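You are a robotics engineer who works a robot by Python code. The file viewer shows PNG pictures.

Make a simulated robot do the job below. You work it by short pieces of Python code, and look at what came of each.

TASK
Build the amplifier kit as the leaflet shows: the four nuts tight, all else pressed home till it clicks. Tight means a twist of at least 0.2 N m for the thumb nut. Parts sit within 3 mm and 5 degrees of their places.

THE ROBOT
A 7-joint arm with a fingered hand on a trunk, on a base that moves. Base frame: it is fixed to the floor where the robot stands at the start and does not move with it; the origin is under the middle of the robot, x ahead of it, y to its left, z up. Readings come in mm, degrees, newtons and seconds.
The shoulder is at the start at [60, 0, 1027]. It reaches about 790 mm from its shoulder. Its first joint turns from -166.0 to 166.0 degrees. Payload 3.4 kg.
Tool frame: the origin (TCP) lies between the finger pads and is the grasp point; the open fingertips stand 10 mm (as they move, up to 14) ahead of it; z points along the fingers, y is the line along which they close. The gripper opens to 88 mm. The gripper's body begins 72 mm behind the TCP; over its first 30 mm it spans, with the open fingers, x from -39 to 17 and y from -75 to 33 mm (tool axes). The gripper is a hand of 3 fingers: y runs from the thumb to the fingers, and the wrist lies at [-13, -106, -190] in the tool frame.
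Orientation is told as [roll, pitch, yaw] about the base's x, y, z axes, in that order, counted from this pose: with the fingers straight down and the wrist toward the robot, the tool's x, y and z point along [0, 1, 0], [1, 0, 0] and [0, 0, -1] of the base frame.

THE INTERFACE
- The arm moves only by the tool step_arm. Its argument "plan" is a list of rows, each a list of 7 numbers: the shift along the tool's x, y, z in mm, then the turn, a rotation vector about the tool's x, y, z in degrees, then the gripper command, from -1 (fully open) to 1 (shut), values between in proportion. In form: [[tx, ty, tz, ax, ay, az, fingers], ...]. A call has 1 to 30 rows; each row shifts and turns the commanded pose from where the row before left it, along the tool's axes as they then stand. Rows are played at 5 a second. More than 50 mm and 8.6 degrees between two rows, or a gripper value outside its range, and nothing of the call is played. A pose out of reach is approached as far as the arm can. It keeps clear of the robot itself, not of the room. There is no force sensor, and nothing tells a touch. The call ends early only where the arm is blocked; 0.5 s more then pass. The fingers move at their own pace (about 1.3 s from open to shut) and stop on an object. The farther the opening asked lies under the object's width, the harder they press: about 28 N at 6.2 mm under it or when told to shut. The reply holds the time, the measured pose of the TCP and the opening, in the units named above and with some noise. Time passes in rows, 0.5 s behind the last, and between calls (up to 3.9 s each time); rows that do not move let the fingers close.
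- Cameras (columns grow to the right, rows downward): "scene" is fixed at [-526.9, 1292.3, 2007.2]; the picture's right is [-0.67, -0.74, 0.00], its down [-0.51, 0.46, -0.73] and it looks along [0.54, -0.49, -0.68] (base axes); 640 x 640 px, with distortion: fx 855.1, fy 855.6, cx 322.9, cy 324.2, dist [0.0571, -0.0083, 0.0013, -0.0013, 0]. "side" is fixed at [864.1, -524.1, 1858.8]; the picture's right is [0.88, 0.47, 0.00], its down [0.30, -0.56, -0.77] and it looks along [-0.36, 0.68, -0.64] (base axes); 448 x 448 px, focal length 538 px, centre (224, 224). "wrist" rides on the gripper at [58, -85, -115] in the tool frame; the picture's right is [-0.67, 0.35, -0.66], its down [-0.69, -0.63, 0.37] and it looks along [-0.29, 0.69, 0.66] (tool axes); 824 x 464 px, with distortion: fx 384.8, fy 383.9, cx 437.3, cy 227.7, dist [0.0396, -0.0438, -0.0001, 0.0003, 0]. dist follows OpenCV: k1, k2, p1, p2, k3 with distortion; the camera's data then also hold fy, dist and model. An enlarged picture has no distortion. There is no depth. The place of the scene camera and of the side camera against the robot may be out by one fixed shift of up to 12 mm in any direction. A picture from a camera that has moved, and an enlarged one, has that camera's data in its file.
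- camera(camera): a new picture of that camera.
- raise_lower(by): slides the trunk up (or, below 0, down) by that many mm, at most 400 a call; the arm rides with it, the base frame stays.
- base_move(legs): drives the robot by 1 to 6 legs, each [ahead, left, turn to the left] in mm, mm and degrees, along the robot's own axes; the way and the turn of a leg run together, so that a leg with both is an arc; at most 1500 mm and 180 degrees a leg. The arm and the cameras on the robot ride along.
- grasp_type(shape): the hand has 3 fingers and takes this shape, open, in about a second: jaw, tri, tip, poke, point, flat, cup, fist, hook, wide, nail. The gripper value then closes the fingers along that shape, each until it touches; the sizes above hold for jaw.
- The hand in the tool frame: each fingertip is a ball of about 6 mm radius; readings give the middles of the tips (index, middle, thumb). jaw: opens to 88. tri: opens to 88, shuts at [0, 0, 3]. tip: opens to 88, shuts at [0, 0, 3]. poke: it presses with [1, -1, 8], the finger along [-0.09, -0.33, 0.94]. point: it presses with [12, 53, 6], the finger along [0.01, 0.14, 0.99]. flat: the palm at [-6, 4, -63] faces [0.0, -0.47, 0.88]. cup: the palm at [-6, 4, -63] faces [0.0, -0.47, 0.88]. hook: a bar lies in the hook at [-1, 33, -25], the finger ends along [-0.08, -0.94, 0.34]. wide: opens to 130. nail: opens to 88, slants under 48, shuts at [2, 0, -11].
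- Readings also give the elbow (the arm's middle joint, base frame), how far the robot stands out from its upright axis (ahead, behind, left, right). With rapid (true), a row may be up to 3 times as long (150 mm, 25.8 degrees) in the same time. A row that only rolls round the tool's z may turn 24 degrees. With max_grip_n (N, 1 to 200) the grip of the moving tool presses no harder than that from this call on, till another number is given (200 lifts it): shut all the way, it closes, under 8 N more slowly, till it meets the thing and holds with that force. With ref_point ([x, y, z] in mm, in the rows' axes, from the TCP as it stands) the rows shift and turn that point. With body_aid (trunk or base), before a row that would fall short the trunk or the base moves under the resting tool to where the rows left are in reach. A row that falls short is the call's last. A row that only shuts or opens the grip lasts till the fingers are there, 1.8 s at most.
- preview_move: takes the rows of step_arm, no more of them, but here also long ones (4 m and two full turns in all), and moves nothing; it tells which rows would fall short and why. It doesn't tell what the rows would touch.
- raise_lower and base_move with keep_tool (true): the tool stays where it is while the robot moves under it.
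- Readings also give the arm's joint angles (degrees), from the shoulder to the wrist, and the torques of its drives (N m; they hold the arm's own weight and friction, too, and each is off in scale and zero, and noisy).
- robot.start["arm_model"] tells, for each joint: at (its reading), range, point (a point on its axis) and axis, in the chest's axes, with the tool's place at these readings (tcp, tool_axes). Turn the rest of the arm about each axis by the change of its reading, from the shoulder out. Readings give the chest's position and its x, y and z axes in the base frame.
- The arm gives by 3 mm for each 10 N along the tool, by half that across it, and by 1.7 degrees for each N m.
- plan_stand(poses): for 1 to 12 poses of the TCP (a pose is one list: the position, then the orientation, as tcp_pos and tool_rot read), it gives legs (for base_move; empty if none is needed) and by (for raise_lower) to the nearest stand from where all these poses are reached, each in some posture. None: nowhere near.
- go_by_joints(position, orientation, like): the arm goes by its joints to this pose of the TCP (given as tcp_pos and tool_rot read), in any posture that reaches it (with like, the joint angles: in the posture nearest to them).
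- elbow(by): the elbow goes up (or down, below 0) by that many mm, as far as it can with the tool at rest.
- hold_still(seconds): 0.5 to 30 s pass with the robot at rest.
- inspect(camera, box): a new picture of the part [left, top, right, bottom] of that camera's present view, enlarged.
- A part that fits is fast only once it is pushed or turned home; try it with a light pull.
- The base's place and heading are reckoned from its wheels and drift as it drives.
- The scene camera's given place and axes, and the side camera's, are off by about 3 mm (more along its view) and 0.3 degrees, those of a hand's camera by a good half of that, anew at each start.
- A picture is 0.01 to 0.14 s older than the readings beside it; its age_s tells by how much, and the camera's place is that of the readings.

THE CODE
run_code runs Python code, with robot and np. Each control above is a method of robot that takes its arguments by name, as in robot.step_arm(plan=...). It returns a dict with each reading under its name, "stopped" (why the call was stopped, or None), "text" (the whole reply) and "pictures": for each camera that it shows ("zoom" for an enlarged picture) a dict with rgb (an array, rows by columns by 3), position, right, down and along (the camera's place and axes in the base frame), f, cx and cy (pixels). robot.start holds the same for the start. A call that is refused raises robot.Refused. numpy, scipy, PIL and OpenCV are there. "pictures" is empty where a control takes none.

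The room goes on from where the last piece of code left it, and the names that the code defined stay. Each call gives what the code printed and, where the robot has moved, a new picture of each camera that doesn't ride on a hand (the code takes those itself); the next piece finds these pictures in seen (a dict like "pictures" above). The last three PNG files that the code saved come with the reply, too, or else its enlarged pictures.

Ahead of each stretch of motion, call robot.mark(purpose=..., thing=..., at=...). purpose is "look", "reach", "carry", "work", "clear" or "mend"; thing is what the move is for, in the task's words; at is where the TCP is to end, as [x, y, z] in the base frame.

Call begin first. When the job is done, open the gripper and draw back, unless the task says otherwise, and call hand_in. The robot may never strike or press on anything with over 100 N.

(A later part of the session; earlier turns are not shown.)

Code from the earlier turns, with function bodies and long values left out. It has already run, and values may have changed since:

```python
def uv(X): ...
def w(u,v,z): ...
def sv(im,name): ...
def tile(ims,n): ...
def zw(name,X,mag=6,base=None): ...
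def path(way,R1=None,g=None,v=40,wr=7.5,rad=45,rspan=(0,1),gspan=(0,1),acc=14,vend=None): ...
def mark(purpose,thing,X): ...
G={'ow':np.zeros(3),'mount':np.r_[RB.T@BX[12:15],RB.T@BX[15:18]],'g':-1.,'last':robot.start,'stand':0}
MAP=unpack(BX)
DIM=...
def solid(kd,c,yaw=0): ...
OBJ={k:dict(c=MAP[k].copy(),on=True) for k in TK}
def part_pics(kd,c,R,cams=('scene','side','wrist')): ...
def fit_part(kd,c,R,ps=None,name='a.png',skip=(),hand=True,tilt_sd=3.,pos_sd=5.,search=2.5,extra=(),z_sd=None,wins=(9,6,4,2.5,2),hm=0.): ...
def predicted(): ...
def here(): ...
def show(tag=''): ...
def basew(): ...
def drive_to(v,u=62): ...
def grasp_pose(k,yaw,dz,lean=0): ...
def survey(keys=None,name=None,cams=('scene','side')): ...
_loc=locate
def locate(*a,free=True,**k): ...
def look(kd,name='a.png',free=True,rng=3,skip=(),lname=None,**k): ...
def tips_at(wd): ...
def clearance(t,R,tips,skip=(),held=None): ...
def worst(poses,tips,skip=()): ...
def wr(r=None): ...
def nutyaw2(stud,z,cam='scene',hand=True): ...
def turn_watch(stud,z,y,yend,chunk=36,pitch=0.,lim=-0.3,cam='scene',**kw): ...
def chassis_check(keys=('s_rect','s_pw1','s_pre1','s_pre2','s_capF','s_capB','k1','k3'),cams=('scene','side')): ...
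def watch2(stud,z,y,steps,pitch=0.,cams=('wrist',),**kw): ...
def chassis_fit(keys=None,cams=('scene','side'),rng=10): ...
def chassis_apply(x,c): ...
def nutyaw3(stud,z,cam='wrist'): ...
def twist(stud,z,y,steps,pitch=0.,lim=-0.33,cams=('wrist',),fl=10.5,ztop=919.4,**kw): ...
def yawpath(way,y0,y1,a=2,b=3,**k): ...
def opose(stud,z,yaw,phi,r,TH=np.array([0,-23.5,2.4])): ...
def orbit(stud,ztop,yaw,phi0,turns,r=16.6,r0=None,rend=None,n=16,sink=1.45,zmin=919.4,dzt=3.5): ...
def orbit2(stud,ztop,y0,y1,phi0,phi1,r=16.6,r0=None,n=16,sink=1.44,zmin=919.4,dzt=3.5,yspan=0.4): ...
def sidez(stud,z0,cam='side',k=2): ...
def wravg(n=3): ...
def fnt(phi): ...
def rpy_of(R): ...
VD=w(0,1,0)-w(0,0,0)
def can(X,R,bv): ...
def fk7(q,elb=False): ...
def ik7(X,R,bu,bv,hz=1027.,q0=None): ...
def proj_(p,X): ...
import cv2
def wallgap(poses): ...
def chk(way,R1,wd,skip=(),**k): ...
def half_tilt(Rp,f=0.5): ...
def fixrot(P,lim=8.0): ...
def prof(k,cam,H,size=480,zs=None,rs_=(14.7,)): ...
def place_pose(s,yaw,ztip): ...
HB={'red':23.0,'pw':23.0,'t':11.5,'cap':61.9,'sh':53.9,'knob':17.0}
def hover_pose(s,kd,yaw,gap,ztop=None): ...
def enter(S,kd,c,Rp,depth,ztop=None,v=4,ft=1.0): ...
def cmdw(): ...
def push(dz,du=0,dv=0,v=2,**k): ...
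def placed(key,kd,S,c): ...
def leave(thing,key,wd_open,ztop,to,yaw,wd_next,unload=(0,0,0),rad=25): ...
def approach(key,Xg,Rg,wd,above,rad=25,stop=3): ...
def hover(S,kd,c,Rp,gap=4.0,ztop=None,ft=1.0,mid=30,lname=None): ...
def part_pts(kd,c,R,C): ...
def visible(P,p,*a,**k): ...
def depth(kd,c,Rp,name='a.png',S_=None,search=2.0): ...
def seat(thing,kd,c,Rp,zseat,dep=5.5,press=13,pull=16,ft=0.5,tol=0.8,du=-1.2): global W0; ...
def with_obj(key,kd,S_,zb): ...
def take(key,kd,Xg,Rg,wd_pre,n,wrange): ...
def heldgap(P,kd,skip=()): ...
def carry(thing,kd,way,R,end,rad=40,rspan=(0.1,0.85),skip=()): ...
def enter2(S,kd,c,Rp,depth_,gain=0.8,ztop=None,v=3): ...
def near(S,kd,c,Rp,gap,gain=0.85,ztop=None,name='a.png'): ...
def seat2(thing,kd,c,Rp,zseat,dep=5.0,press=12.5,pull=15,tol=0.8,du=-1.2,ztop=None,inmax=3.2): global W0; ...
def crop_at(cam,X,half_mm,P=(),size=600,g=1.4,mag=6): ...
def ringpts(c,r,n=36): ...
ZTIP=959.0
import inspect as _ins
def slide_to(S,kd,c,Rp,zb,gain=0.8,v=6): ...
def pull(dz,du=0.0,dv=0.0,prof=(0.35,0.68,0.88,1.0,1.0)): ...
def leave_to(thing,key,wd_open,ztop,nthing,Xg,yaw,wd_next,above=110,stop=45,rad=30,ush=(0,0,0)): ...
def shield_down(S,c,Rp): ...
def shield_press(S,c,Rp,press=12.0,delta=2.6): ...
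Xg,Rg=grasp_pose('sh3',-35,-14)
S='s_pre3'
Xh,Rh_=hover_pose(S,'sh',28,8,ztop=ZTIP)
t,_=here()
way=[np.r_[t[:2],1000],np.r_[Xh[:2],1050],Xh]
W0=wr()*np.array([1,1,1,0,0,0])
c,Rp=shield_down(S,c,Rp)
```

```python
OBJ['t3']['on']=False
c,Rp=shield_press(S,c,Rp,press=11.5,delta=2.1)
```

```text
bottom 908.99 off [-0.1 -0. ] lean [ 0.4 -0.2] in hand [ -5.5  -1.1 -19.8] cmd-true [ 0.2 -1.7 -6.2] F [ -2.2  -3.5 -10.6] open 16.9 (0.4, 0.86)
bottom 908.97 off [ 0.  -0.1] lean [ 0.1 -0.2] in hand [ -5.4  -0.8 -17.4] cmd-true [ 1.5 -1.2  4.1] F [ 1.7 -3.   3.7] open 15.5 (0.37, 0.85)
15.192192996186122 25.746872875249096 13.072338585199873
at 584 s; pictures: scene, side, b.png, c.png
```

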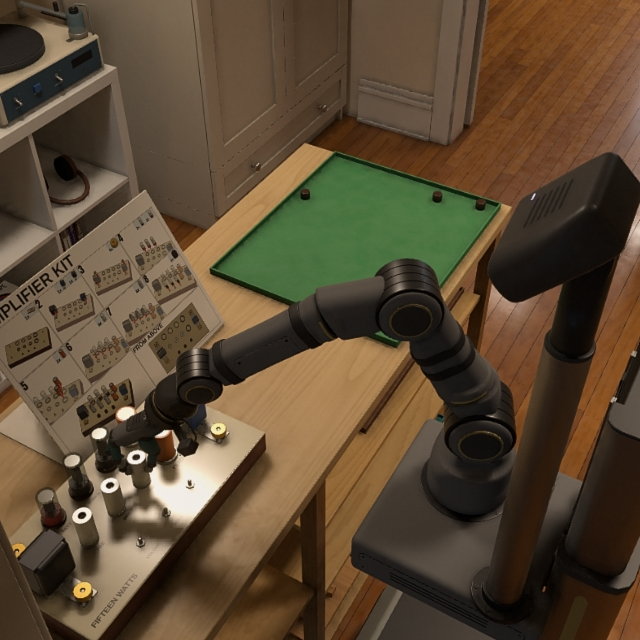

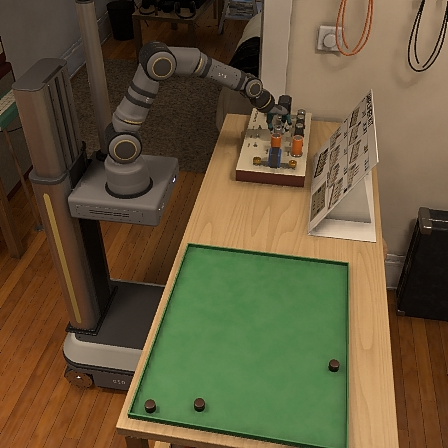

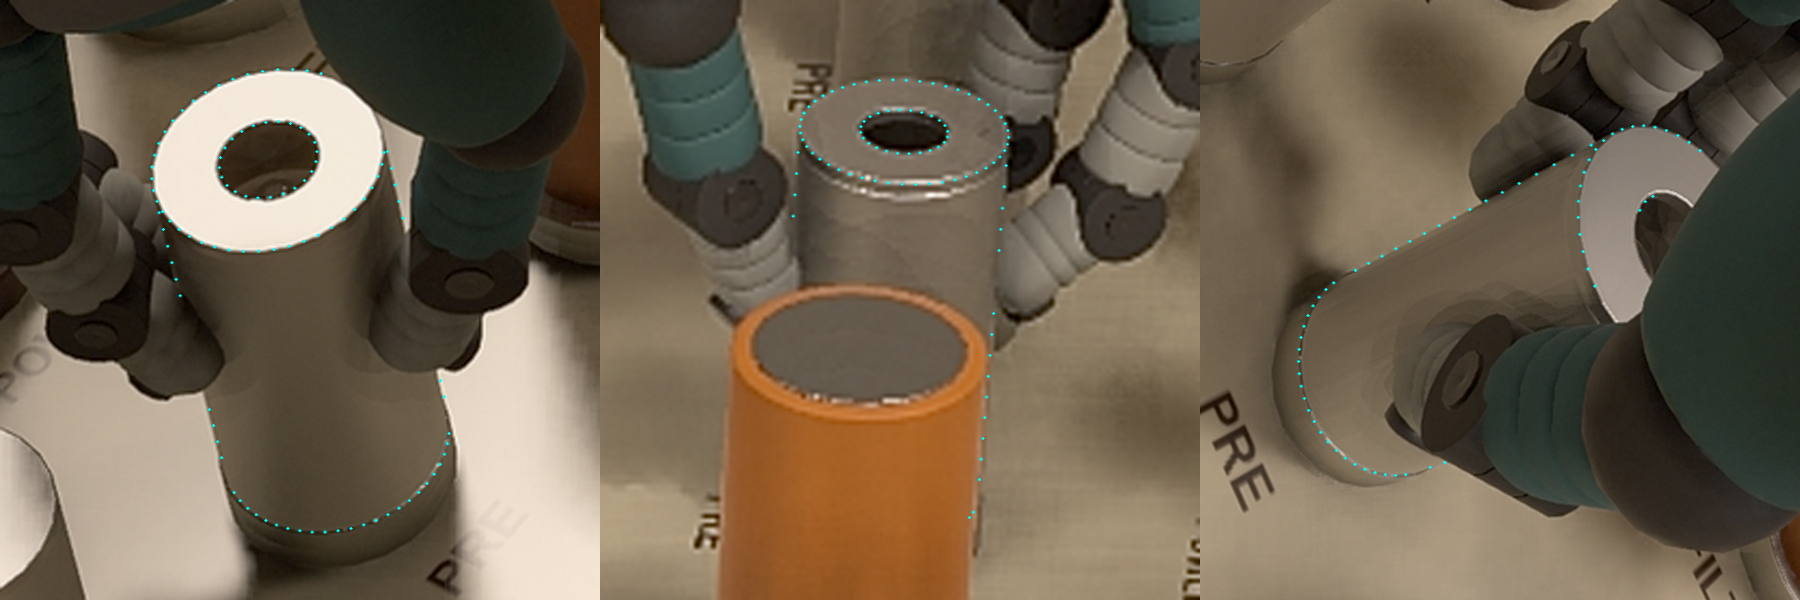

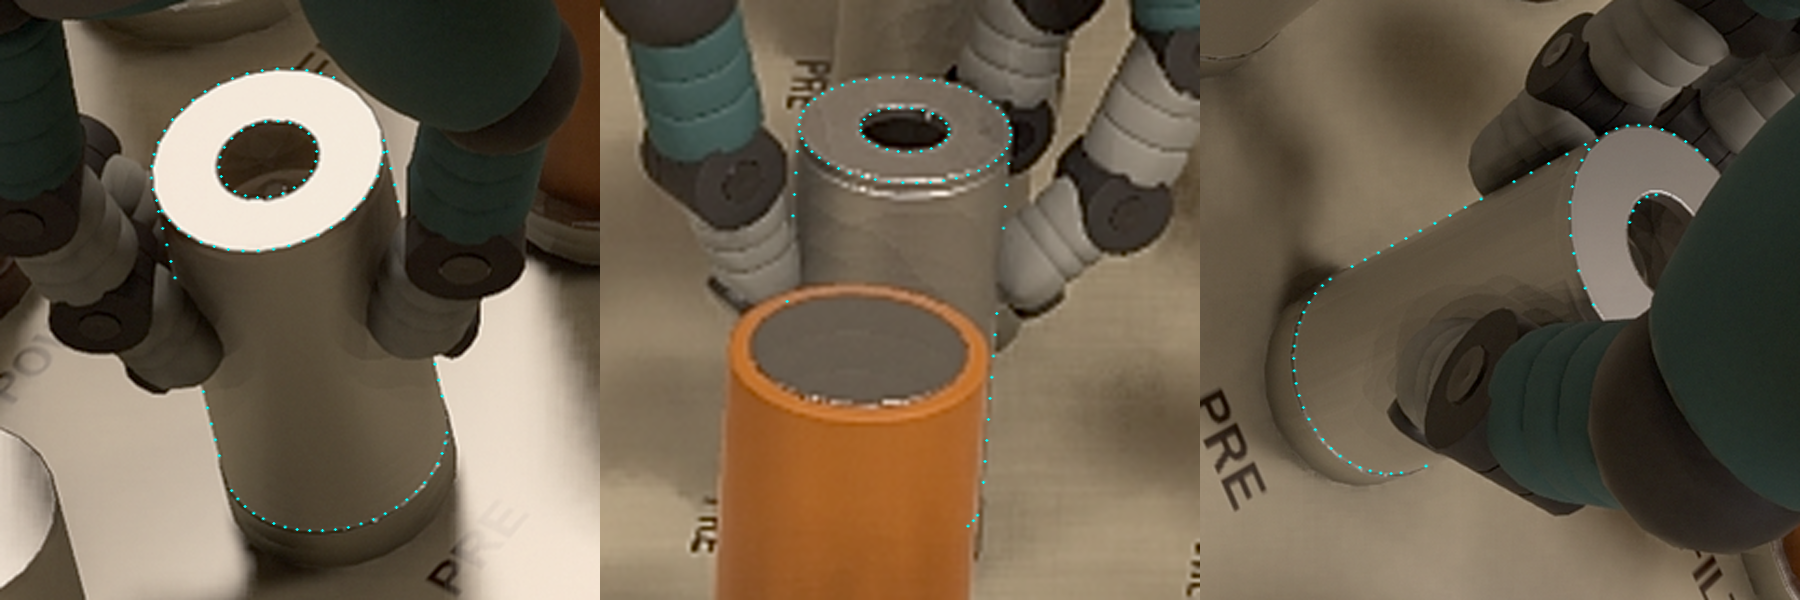

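```python
placed('sh3','sh',S,c)
print({k:np.round(uv(MAP[k]),1) for k in MAP if k.startswith('k')})
print(DIM.get('knob'), HB)
ims=[]
for k in ('knob1','knob2','knob3'):
    for cam in ('scene','side'):
        ims.append(crop_at(cam,OBJ[k]['c']-[0,0,8],18,size=330,g=1.8))
for k in ('k1','k2','k3'):
    for cam in ('scene','side'):
        ims.append(crop_at(cam,MAP[k]-[0,0,7],18,size=330,g=1.2))
sv(tile(ims,6),'a.png')
for bv in (300,320,340,360,380):
    out=[]
    for k,yaws in (('knob2',(-35,-48)),('knob3',(-35,-55))):
        for yw in yaws:
            X,R=grasp_pose(k,yw,-4); j,e=ik7(X,R,66,bv); out.append((k,yw,int(j[3]),round(float(e),1)))
    for k in ('k3','k2','k1'):
        for yw in (35,50):
            X,R=place_pose(k,yw,916); j,e=ik7(X,R,66,bv); out.append((k,yw,int(j[3]),round(float(e),1)))
    print(bv,out)
print(G['last'].keys())
```

```text
{'k3': array([497.5, 803.8, 915.6]), 'k2': array([498.1, 863.8, 915.6]), 'k1': array([498.7, 923.8, 915.6]), 'knob1': array([772.5, -18.7, 874.2]), 'knob2': array([ 500.5, -161.3,  874.2]), 'knob3': array([ 401.8, -181.1,  874.2])}
[11.2, 17.8, 10.45] {'red': 23.0, 'pw': 23.0, 't': 10.8, 'cap': 61.9, 'sh': 54.5, 'knob': 17.0}
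300 [('knob2', -35, 74, 0.0), ('knob2', -48, 77, 0.0), ('knob3', -35, 85, 0.0), ('knob3', -55, 90, 0.0), ('k3', 35, 60, 0.0), ('k3', 50, 61, 0.0), ('k2', 35, 14, 3.6), ('k2', 50, 14, 0.5), ('k1', 35, 14, 40.8), ('k1', 50, 14, 36.8)]
320 [('knob2', -35, 67, 0.0), ('knob2', -48, 70, 0.0), ('knob3', -35, 79, 0.0), ('knob3', -55, 85, 0.0), ('k3', 35, 68, 0.0), ('k3', 50, 69, 0.0), ('k2', 35, 37, 0.0), ('k2', 50, 41, 0.0), ('k1', 35, 14, 28.2), ('k1', 50, 14, 24.5)]
340 [('knob2', -35, 59, 0.0), ('knob2', -48, 63, 0.0), ('knob3', -35, 71, 0.0), ('knob3', -55, 78, 0.0), ('k3', 35, 74, 0.0), ('k3', 50, 75, 0.0), ('k2', 35, 50, 0.0), ('k2', 50, 52, 0.0), ('k1', 35, 14, 15.9), ('k1', 50, 14, 12.4)]
360 [('knob2', -35, 49, 0.0), ('knob2', -48, 54, 0.0), ('knob3', -35, 63, 0.0), ('knob3', -55, 71, 0.0), ('k3', 35, 80, 0.0), ('k3', 50, 81, 0.0), ('k2', 35, 60, 0.0), ('k2', 50, 61, 0.0), ('k1', 35, 14, 3.8), ('k1', 50, 14, 0.7)]
380 [('knob2', -35, 34, 0.0), ('knob2', -48, 43, 0.0), ('knob3', -35, 53, 0.0), ('knob3', -55, 62, 0.0), ('k3', 35, 86, 0.0), ('k3', 50, 86, 0.0), ('k2', 35, 67, 0.0), ('k2', 50, 68, 0.0), ('k1', 35, 37, 0.0), ('k1', 50, 41, 0.0)]
dict_keys(['stopped', 'text', 'time', 'tcp_pos', 'tool_rot', 'gripper_width', 'shape', 'fingertips', 'joint angles', 'joint torques', 'elbow', "joints allow a turn about the tool's z of", 'trunk travel left (down, up)', 'robot x, y, heading', 'stands out', 'chest position', 'chest axes', 'pictures'])
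at 584 s; pictures: a.png
```

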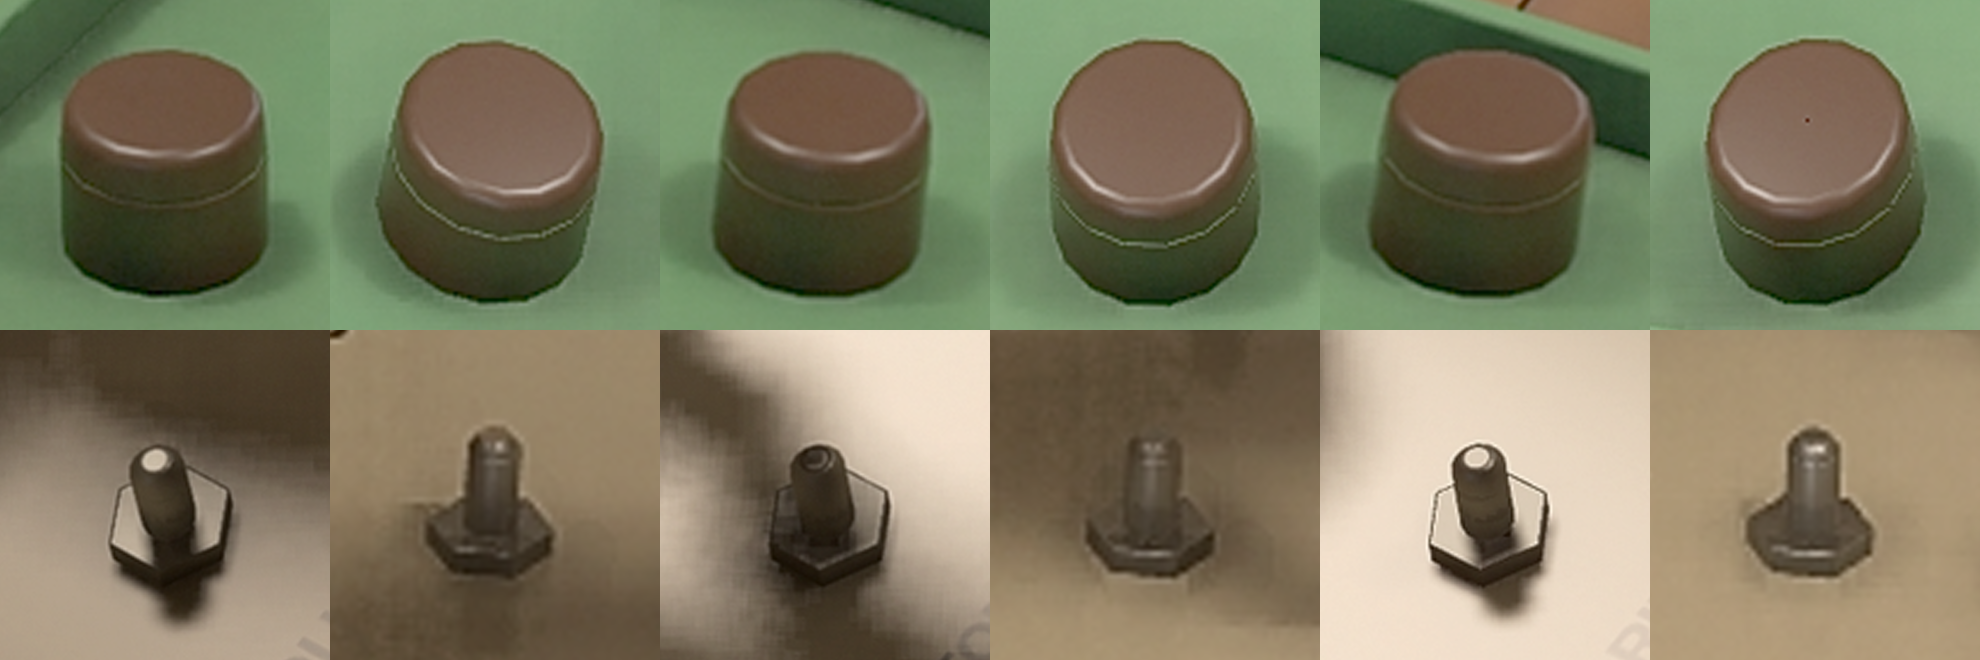

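```python
p=robot.inspect(camera='scene',box=[0,300,230,470])
im=p['pictures']['zoom']['rgb']; sv(im,'b.png')
p=robot.inspect(camera='scene',box=[120,290,227,397])
sv(p['pictures']['zoom']['rgb'],'c.png')
```

```text
at 584 s; pictures: b.png, c.png
```

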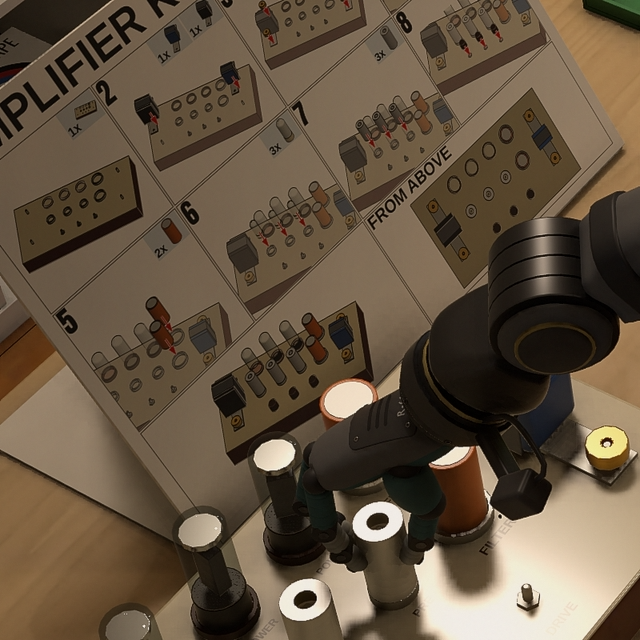

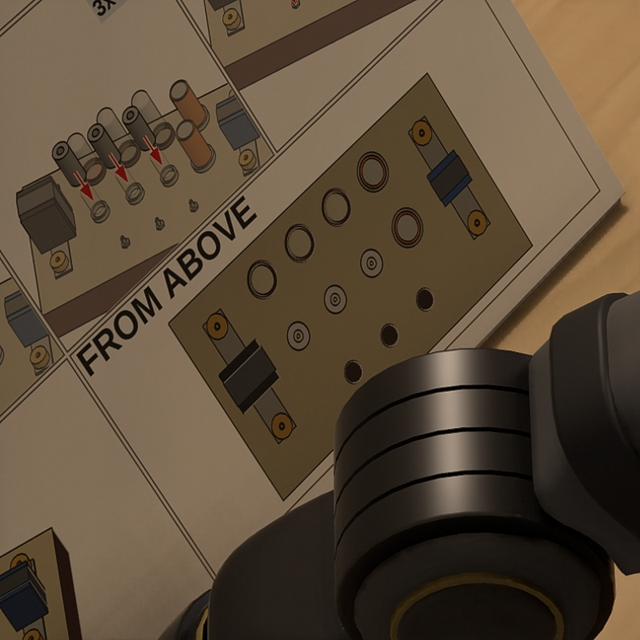

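```python
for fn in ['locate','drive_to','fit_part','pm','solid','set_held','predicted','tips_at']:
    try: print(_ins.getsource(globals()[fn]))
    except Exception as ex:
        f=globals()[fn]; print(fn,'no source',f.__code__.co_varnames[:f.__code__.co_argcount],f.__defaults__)
print(basew(), G['last']['robot x, y, heading'], G['last']['trunk travel left (down, up)'])
```

```text
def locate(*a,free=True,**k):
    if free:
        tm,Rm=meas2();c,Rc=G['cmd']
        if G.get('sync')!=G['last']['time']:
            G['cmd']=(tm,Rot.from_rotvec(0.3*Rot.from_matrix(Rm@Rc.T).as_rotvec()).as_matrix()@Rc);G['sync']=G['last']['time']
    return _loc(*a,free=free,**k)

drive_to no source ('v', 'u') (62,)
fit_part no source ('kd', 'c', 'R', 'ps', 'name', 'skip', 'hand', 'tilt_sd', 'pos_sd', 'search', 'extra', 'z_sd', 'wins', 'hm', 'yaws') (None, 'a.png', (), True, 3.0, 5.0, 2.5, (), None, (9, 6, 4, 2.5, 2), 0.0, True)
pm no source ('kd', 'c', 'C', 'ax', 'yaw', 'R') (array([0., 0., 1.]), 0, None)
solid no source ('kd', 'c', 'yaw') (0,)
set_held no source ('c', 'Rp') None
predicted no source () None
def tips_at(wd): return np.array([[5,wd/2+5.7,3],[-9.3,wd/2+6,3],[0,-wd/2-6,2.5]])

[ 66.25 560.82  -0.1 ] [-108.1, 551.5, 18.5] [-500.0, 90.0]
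at 584 s; pictures: none, as the robot has not moved
```

```python
f=_loc; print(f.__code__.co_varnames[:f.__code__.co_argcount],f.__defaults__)
GOFF=[1.6,1.2]
Xg,Rg=grasp_pose('knob2',-48,-4.0)
BV=345.0
dvv=BV-basew()[1]
to=Xg+[0,0,120]-VD*dvv
print(uv(to),ik7(to,Rg,66,560))
r_=leave('shield','sh3',36,975,to,-48,44)
show()
cs,Rs=fit_part('sh',OBJ['sh3']['c'],np.eye(3),ps=part_pics('sh',OBJ['sh3']['c'],np.eye(3),('scene','side')),hm=-1,name='a.png')[:2]
mark('reach','knob',Xg)
drive_to(BV,66); show(); print(basew())
```

```text
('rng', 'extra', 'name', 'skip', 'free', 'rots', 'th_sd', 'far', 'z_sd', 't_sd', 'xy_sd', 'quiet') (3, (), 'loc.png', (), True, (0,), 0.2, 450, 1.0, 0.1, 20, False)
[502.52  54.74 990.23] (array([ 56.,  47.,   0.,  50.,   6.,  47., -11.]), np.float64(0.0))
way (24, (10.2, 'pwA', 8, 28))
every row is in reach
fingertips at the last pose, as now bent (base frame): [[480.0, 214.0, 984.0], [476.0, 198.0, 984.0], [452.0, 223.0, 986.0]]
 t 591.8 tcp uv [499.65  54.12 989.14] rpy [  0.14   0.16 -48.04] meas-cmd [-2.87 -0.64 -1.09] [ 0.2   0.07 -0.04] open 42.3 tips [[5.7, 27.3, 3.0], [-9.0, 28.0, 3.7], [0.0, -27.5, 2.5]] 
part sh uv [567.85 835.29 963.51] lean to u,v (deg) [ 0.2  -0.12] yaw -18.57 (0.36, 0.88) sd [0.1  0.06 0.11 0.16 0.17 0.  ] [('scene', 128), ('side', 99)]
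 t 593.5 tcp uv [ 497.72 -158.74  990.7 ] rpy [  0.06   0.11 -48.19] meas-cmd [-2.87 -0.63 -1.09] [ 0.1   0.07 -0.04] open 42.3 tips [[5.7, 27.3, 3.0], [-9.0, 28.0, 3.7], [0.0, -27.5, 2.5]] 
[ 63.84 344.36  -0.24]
at 593 s; pictures: scene, side, a.png
```

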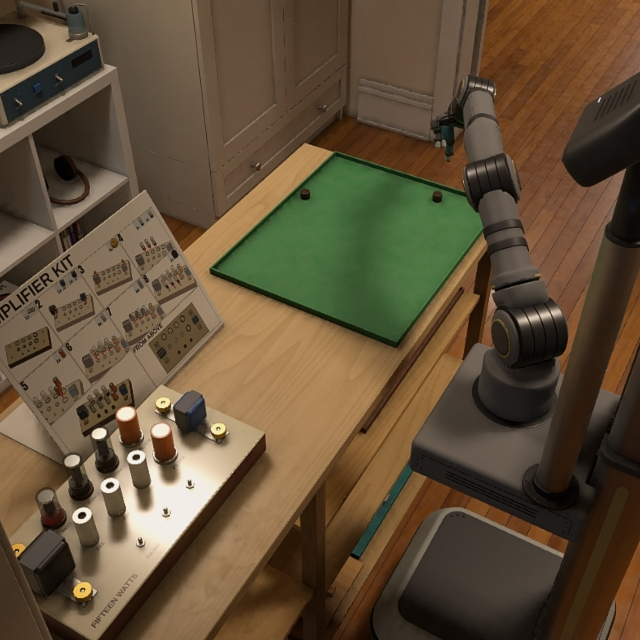

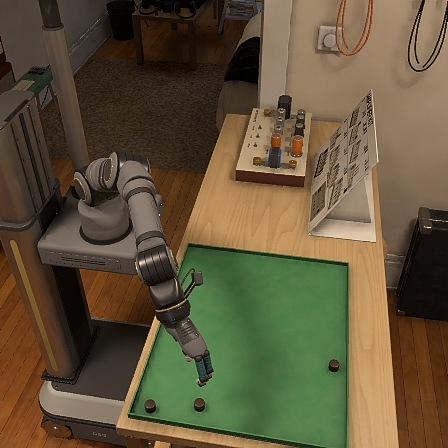

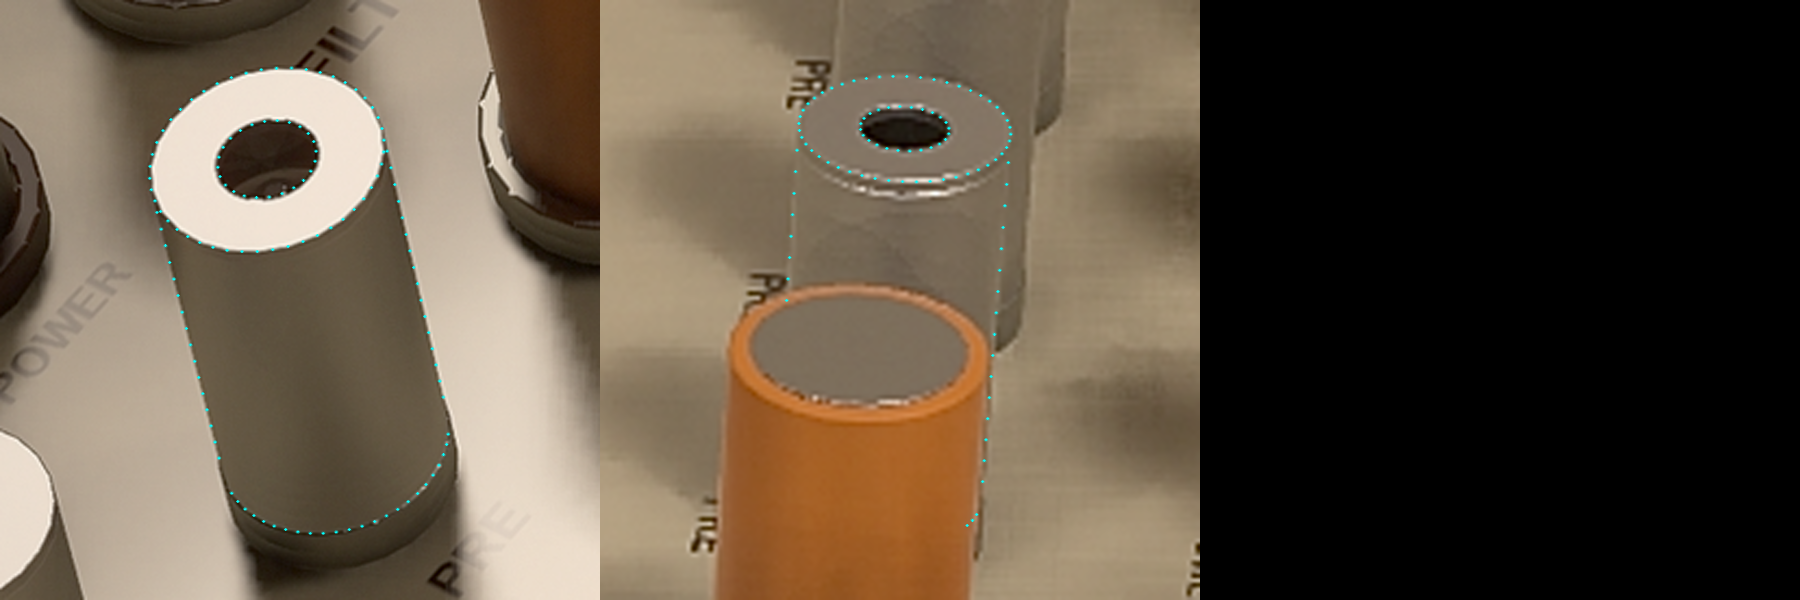

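```python
locate(14,name='loc.png',th_sd=0.4)
print(basew())
survey(['knob1','knob2','knob3'])
```

```text
locate: tcp uv [ 498.12 -159.99  988.97] rpy [  0.05   0.11 -48.18] shift [ 0.4  -1.24 -1.73] rot [-0.01  0.    0.01] (0.22, 0.95) n 107 sd [0.15 0.23 0.4 ] 
[ 64.19 343.07  -0.23]
[('knob1', [1.0, 1.0]), ('knob2', [0.98, 1.0]), ('knob3', [0.22, 0.98])]
at 593 s; pictures: loc.png
```

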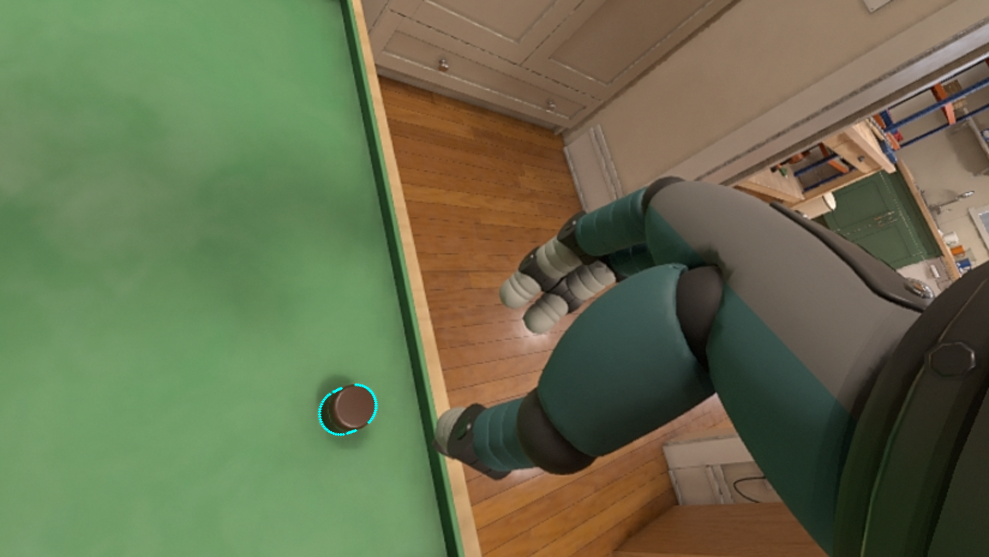

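```python
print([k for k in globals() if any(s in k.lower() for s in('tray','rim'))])
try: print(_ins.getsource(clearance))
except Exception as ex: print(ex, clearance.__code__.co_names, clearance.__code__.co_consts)
p=zw('side',w(440,-185,865),mag=4); im=p['rgb'].copy()
for u in range(360,541,20):
    for v in range(-240,-139,20):
        a=proj_(p,w(u,v,857)); cv2.circle(im,(int(round(a[0])),int(round(a[1]))),1,(255,255,0),-1)
        if v==-140: cv2.putText(im,str(u),(int(a[0])-12,int(a[1])-5),0,0.33,(255,255,255),1)
        if u==540: cv2.putText(im,str(v),(int(a[0])+4,int(a[1])),0,0.33,(255,255,255),1)
sv(cv2.resize(im,None,fx=2.5,fy=2.5,interpolation=cv2.INTER_CUBIC),'a.png')
```

```text
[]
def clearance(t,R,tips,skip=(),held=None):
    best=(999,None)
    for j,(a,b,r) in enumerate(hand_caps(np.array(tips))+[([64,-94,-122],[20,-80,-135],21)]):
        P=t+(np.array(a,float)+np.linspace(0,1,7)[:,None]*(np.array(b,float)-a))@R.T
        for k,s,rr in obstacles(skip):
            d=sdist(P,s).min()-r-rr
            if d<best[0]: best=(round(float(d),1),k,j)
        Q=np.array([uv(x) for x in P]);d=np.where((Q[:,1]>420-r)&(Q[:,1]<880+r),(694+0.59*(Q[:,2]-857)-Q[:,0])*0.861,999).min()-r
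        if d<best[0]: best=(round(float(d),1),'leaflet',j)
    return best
at 593 s; pictures: a.png
```

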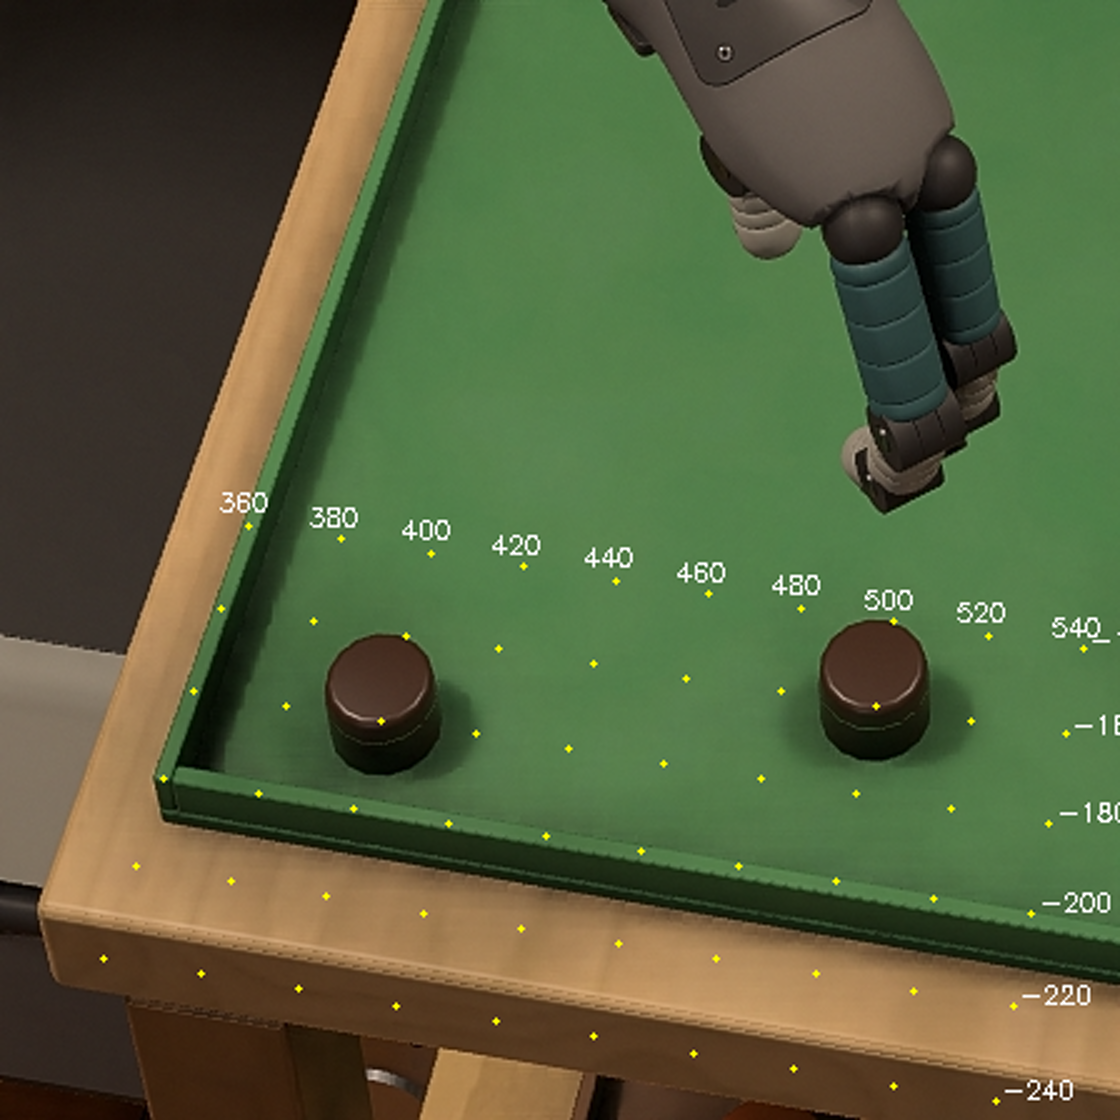

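```python
Xg,Rg=grasp_pose('knob2',-48,-4.0)
mark('reach','knob',Xg)
approach('knob2',Xg,Rg,42,35,stop=5)
print(G['last']['fingertips'])
ims=[crop_at(cam,OBJ['knob2']['c']-[0,0,2],36,size=600,g=1.6) for cam in('scene','side')]
sv(tile(ims,2),'a.png')
```

```text
way (6, (8.3, 'knob2', 9, -48))
locate: tcp uv [ 503.25 -158.97  876.06] rpy [  0.06   0.17 -48.16] shift [0.78 2.16 1.03] rot [-0.  0.  0.] (0.24, 0.98) n 58 sd [0.28 0.42 0.66] 
in hand [-3.55 -0.1   1.82]
[[5.7, 27.3, 3.0], [-9.0, 28.0, 3.7], [0.0, -27.5, 2.5]]
at 596 s; pictures: scene, side, loc.png, a.png
```

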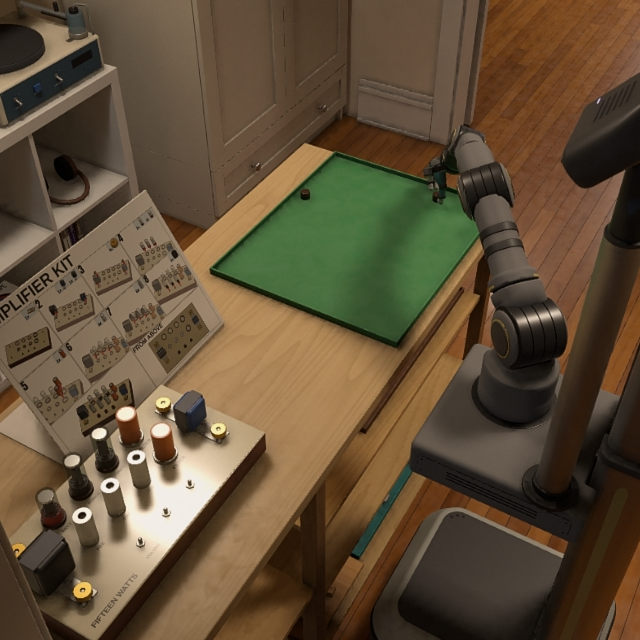

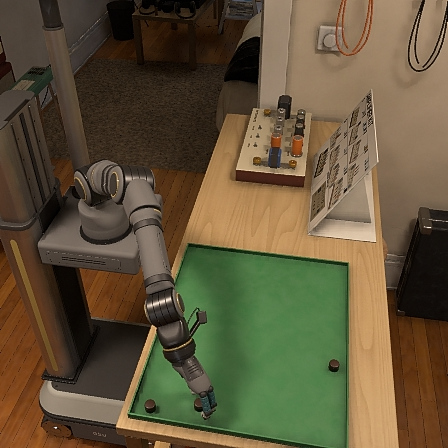

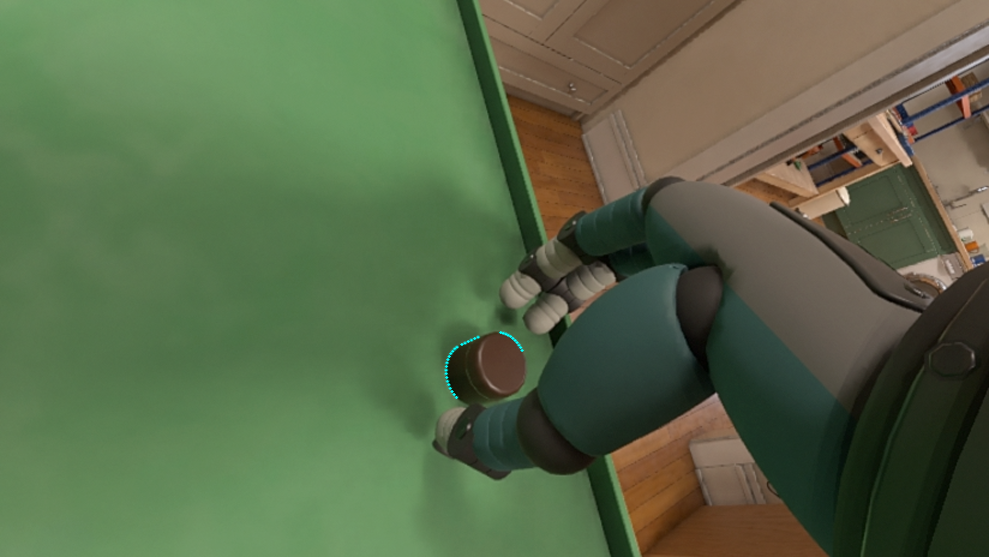

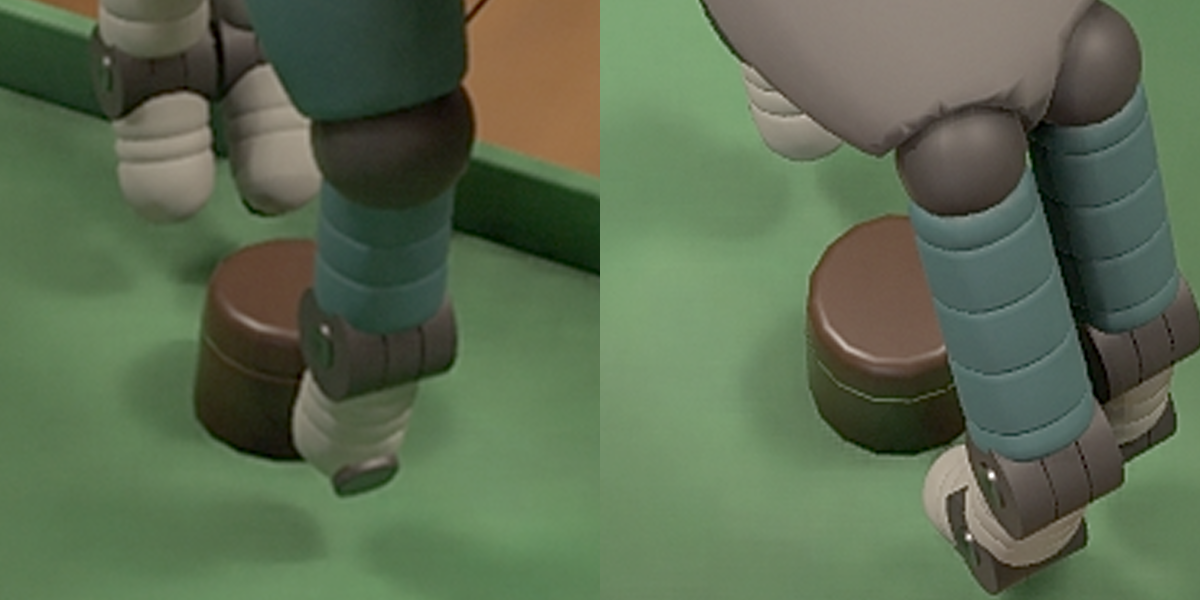

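```python
def tipcheck(X,name='a.png',half=36):
    t,R=here(); T=t+np.array(G['last']['fingertips'])@R.T
    ims=[]
    for cam in ('scene','side'):
        C=np.array(zw(cam,X)['position']); P=[]
        for q in T:
            d=(q-C)/np.linalg.norm(q-C); a=np.cross(d,[0,0,1]); a/=np.linalg.norm(a); b=np.cross(d,a)
            P+=[q+6*(np.cos(x)*a+np.sin(x)*b) for x in np.linspace(0,2*np.pi,24,endpoint=False)]
        ims.append(crop_at(cam,X,half,P=P,size=800,g=1.6))
    sv(tile(ims,2),name)
tipcheck(OBJ['knob2']['c']-[0,0,2],half=42)
```

```text
at 596 s; pictures: a.png
```

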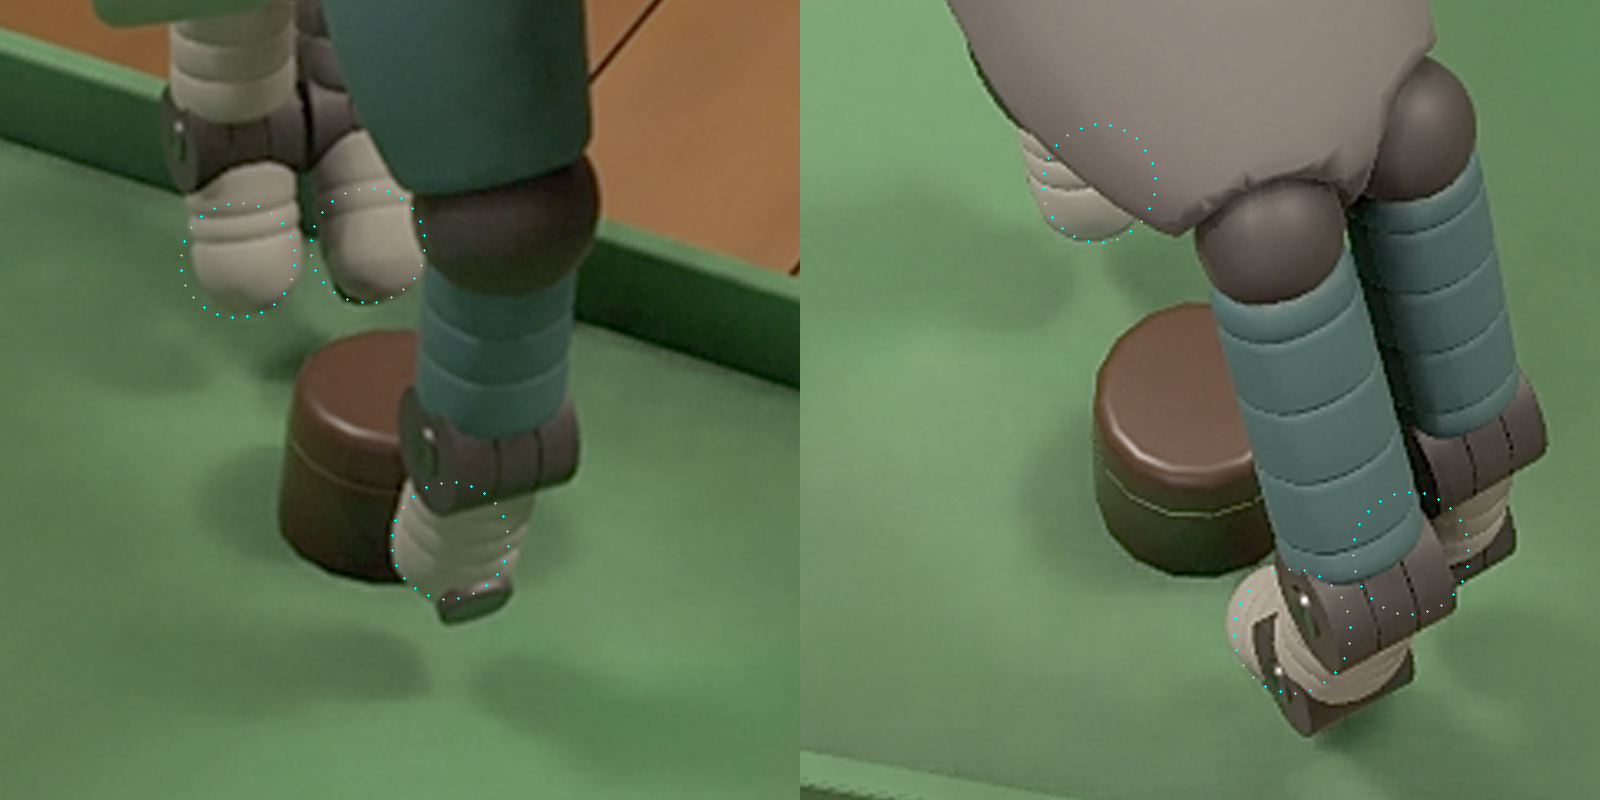

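```python
Xg,Rg=grasp_pose('knob2',-48,-4.5)
c,Rp=take('knob2','knob',Xg,Rg,32,15,(13,24))
S='k2'
YK=45
Xh,Rh_=hover_pose(S,'knob',YK,9)
print(uv(Xh),ik7(Xh,Rh_,64,344),ik7(Xh+[0,0,50],Rh_,64,344))
t,_=here()
way=[np.r_[t[:2],960],w(470,640,990),np.r_[Xh[:2],985],Xh]
P,_=path(way,Rh_,None,rspan=(0.12,0.85),rad=36)
print(len(P),worst(P,tips_at(22)),heldgap(P,'knob',()))
```

```text
t 597.4 tcp uv [ 501.87 -162.25  870.63] rpy [  0.1    0.1  -48.16] meas-cmd [-0.64 -1.18  0.9 ] [ 0.13  0.04 -0.16] open 16.2 tips [[4.7, 14.9, 4.3], [-9.6, 12.4, 4.0], [-0.1, -18.2, 2.7]] 
held [-0.33 -1.65 -3.6 ] [ 0.14 -0.33 -0.43  0.   -0.01  0.02]
[499.06 865.24 937.98] (array([-55.,  51.,  -0.,  51.,  -9.,  41.,  15.]), np.float64(0.0)) (array([-55.,  51.,  -0.,  43.,  -8.,  50.,  13.]), np.float64(0.0))
32 (16.8, 'sh2', 8, 45) (49.3, 'sh3')
at 597 s; pictures: scene, side
```

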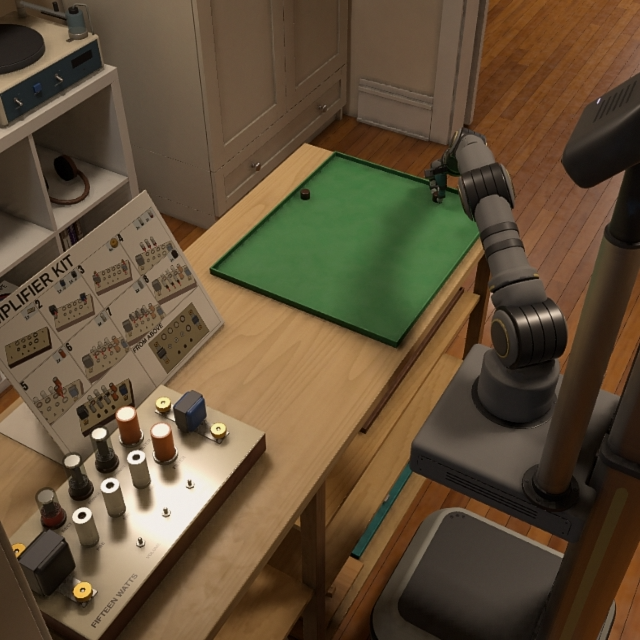

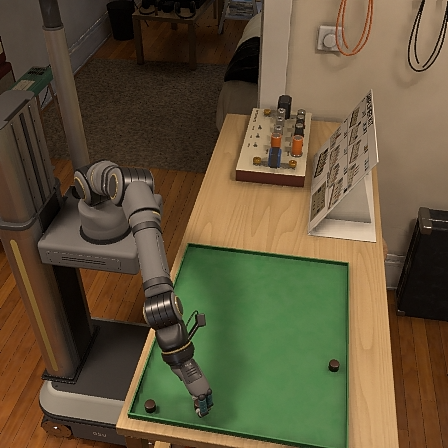

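```python
Xh,Rh_=hover_pose(S,'knob',YK,10)
way=[np.r_[t[:2],975],np.r_[Xh[:2],990],Xh]
carry('knob','knob',way,Rh_,np.r_[MAP[S][:2],918],rad=40,rspan=(0.12,0.85))
locate(10,name='loc.png',th_sd=0.4,extra=[solid('knob',predicted()[0])])
c,Rp=look('knob',hm=-1,free=True,rng=3)
print('bottom',np.round(uv(c-Rp[:,2]*HB['knob'])-uv(MAP[S]),2))
```

```text
hand (17.6, 'sh2', 8, 45) part (44.7, 'capB')
 t 606.2 tcp uv [496.97 863.53 941.33] rpy [ 0.1  -0.15 44.98] meas-cmd [-2.08 -1.73  2.36] [ 0.18  0.02 -0.02] open 14.5 tips [[4.2, 12.8, 2.9], [-9.5, 10.0, 2.7], [0.2, -13.4, 2.2]] 
locate: tcp uv [497.98 863.35 941.39] rpy [ 0.24 -0.04 45.09] shift [ 1.01 -0.18  0.06] rot [-0.04  0.18  0.11] (0.37, 0.84) n 516 sd [0.1  0.06 0.13] 
locate: tcp uv [497.96 863.35 941.41] rpy [ 0.23 -0.04 45.08] shift [-0.03  0.    0.02] rot [-0.04  0.17  0.07] (0.37, 0.84) n 525 sd [0.09 0.05 0.12] 
part knob uv [497.74 864.99 947.69] lean to u,v (deg) [0.08 2.97] yaw 74.66 (0.23, 0.91) sd [0.08 0.06 0.09 0.74 0.92 0.  ] [('scene', 48), ('side', 44), ('wrist', 35)]
in hand [ 1.33  1.02 -6.27] tilt [2.27 2.2 ]
bottom [-0.41  0.26 15.13]
at 606 s; pictures: scene, side, loc.png, a.png
```

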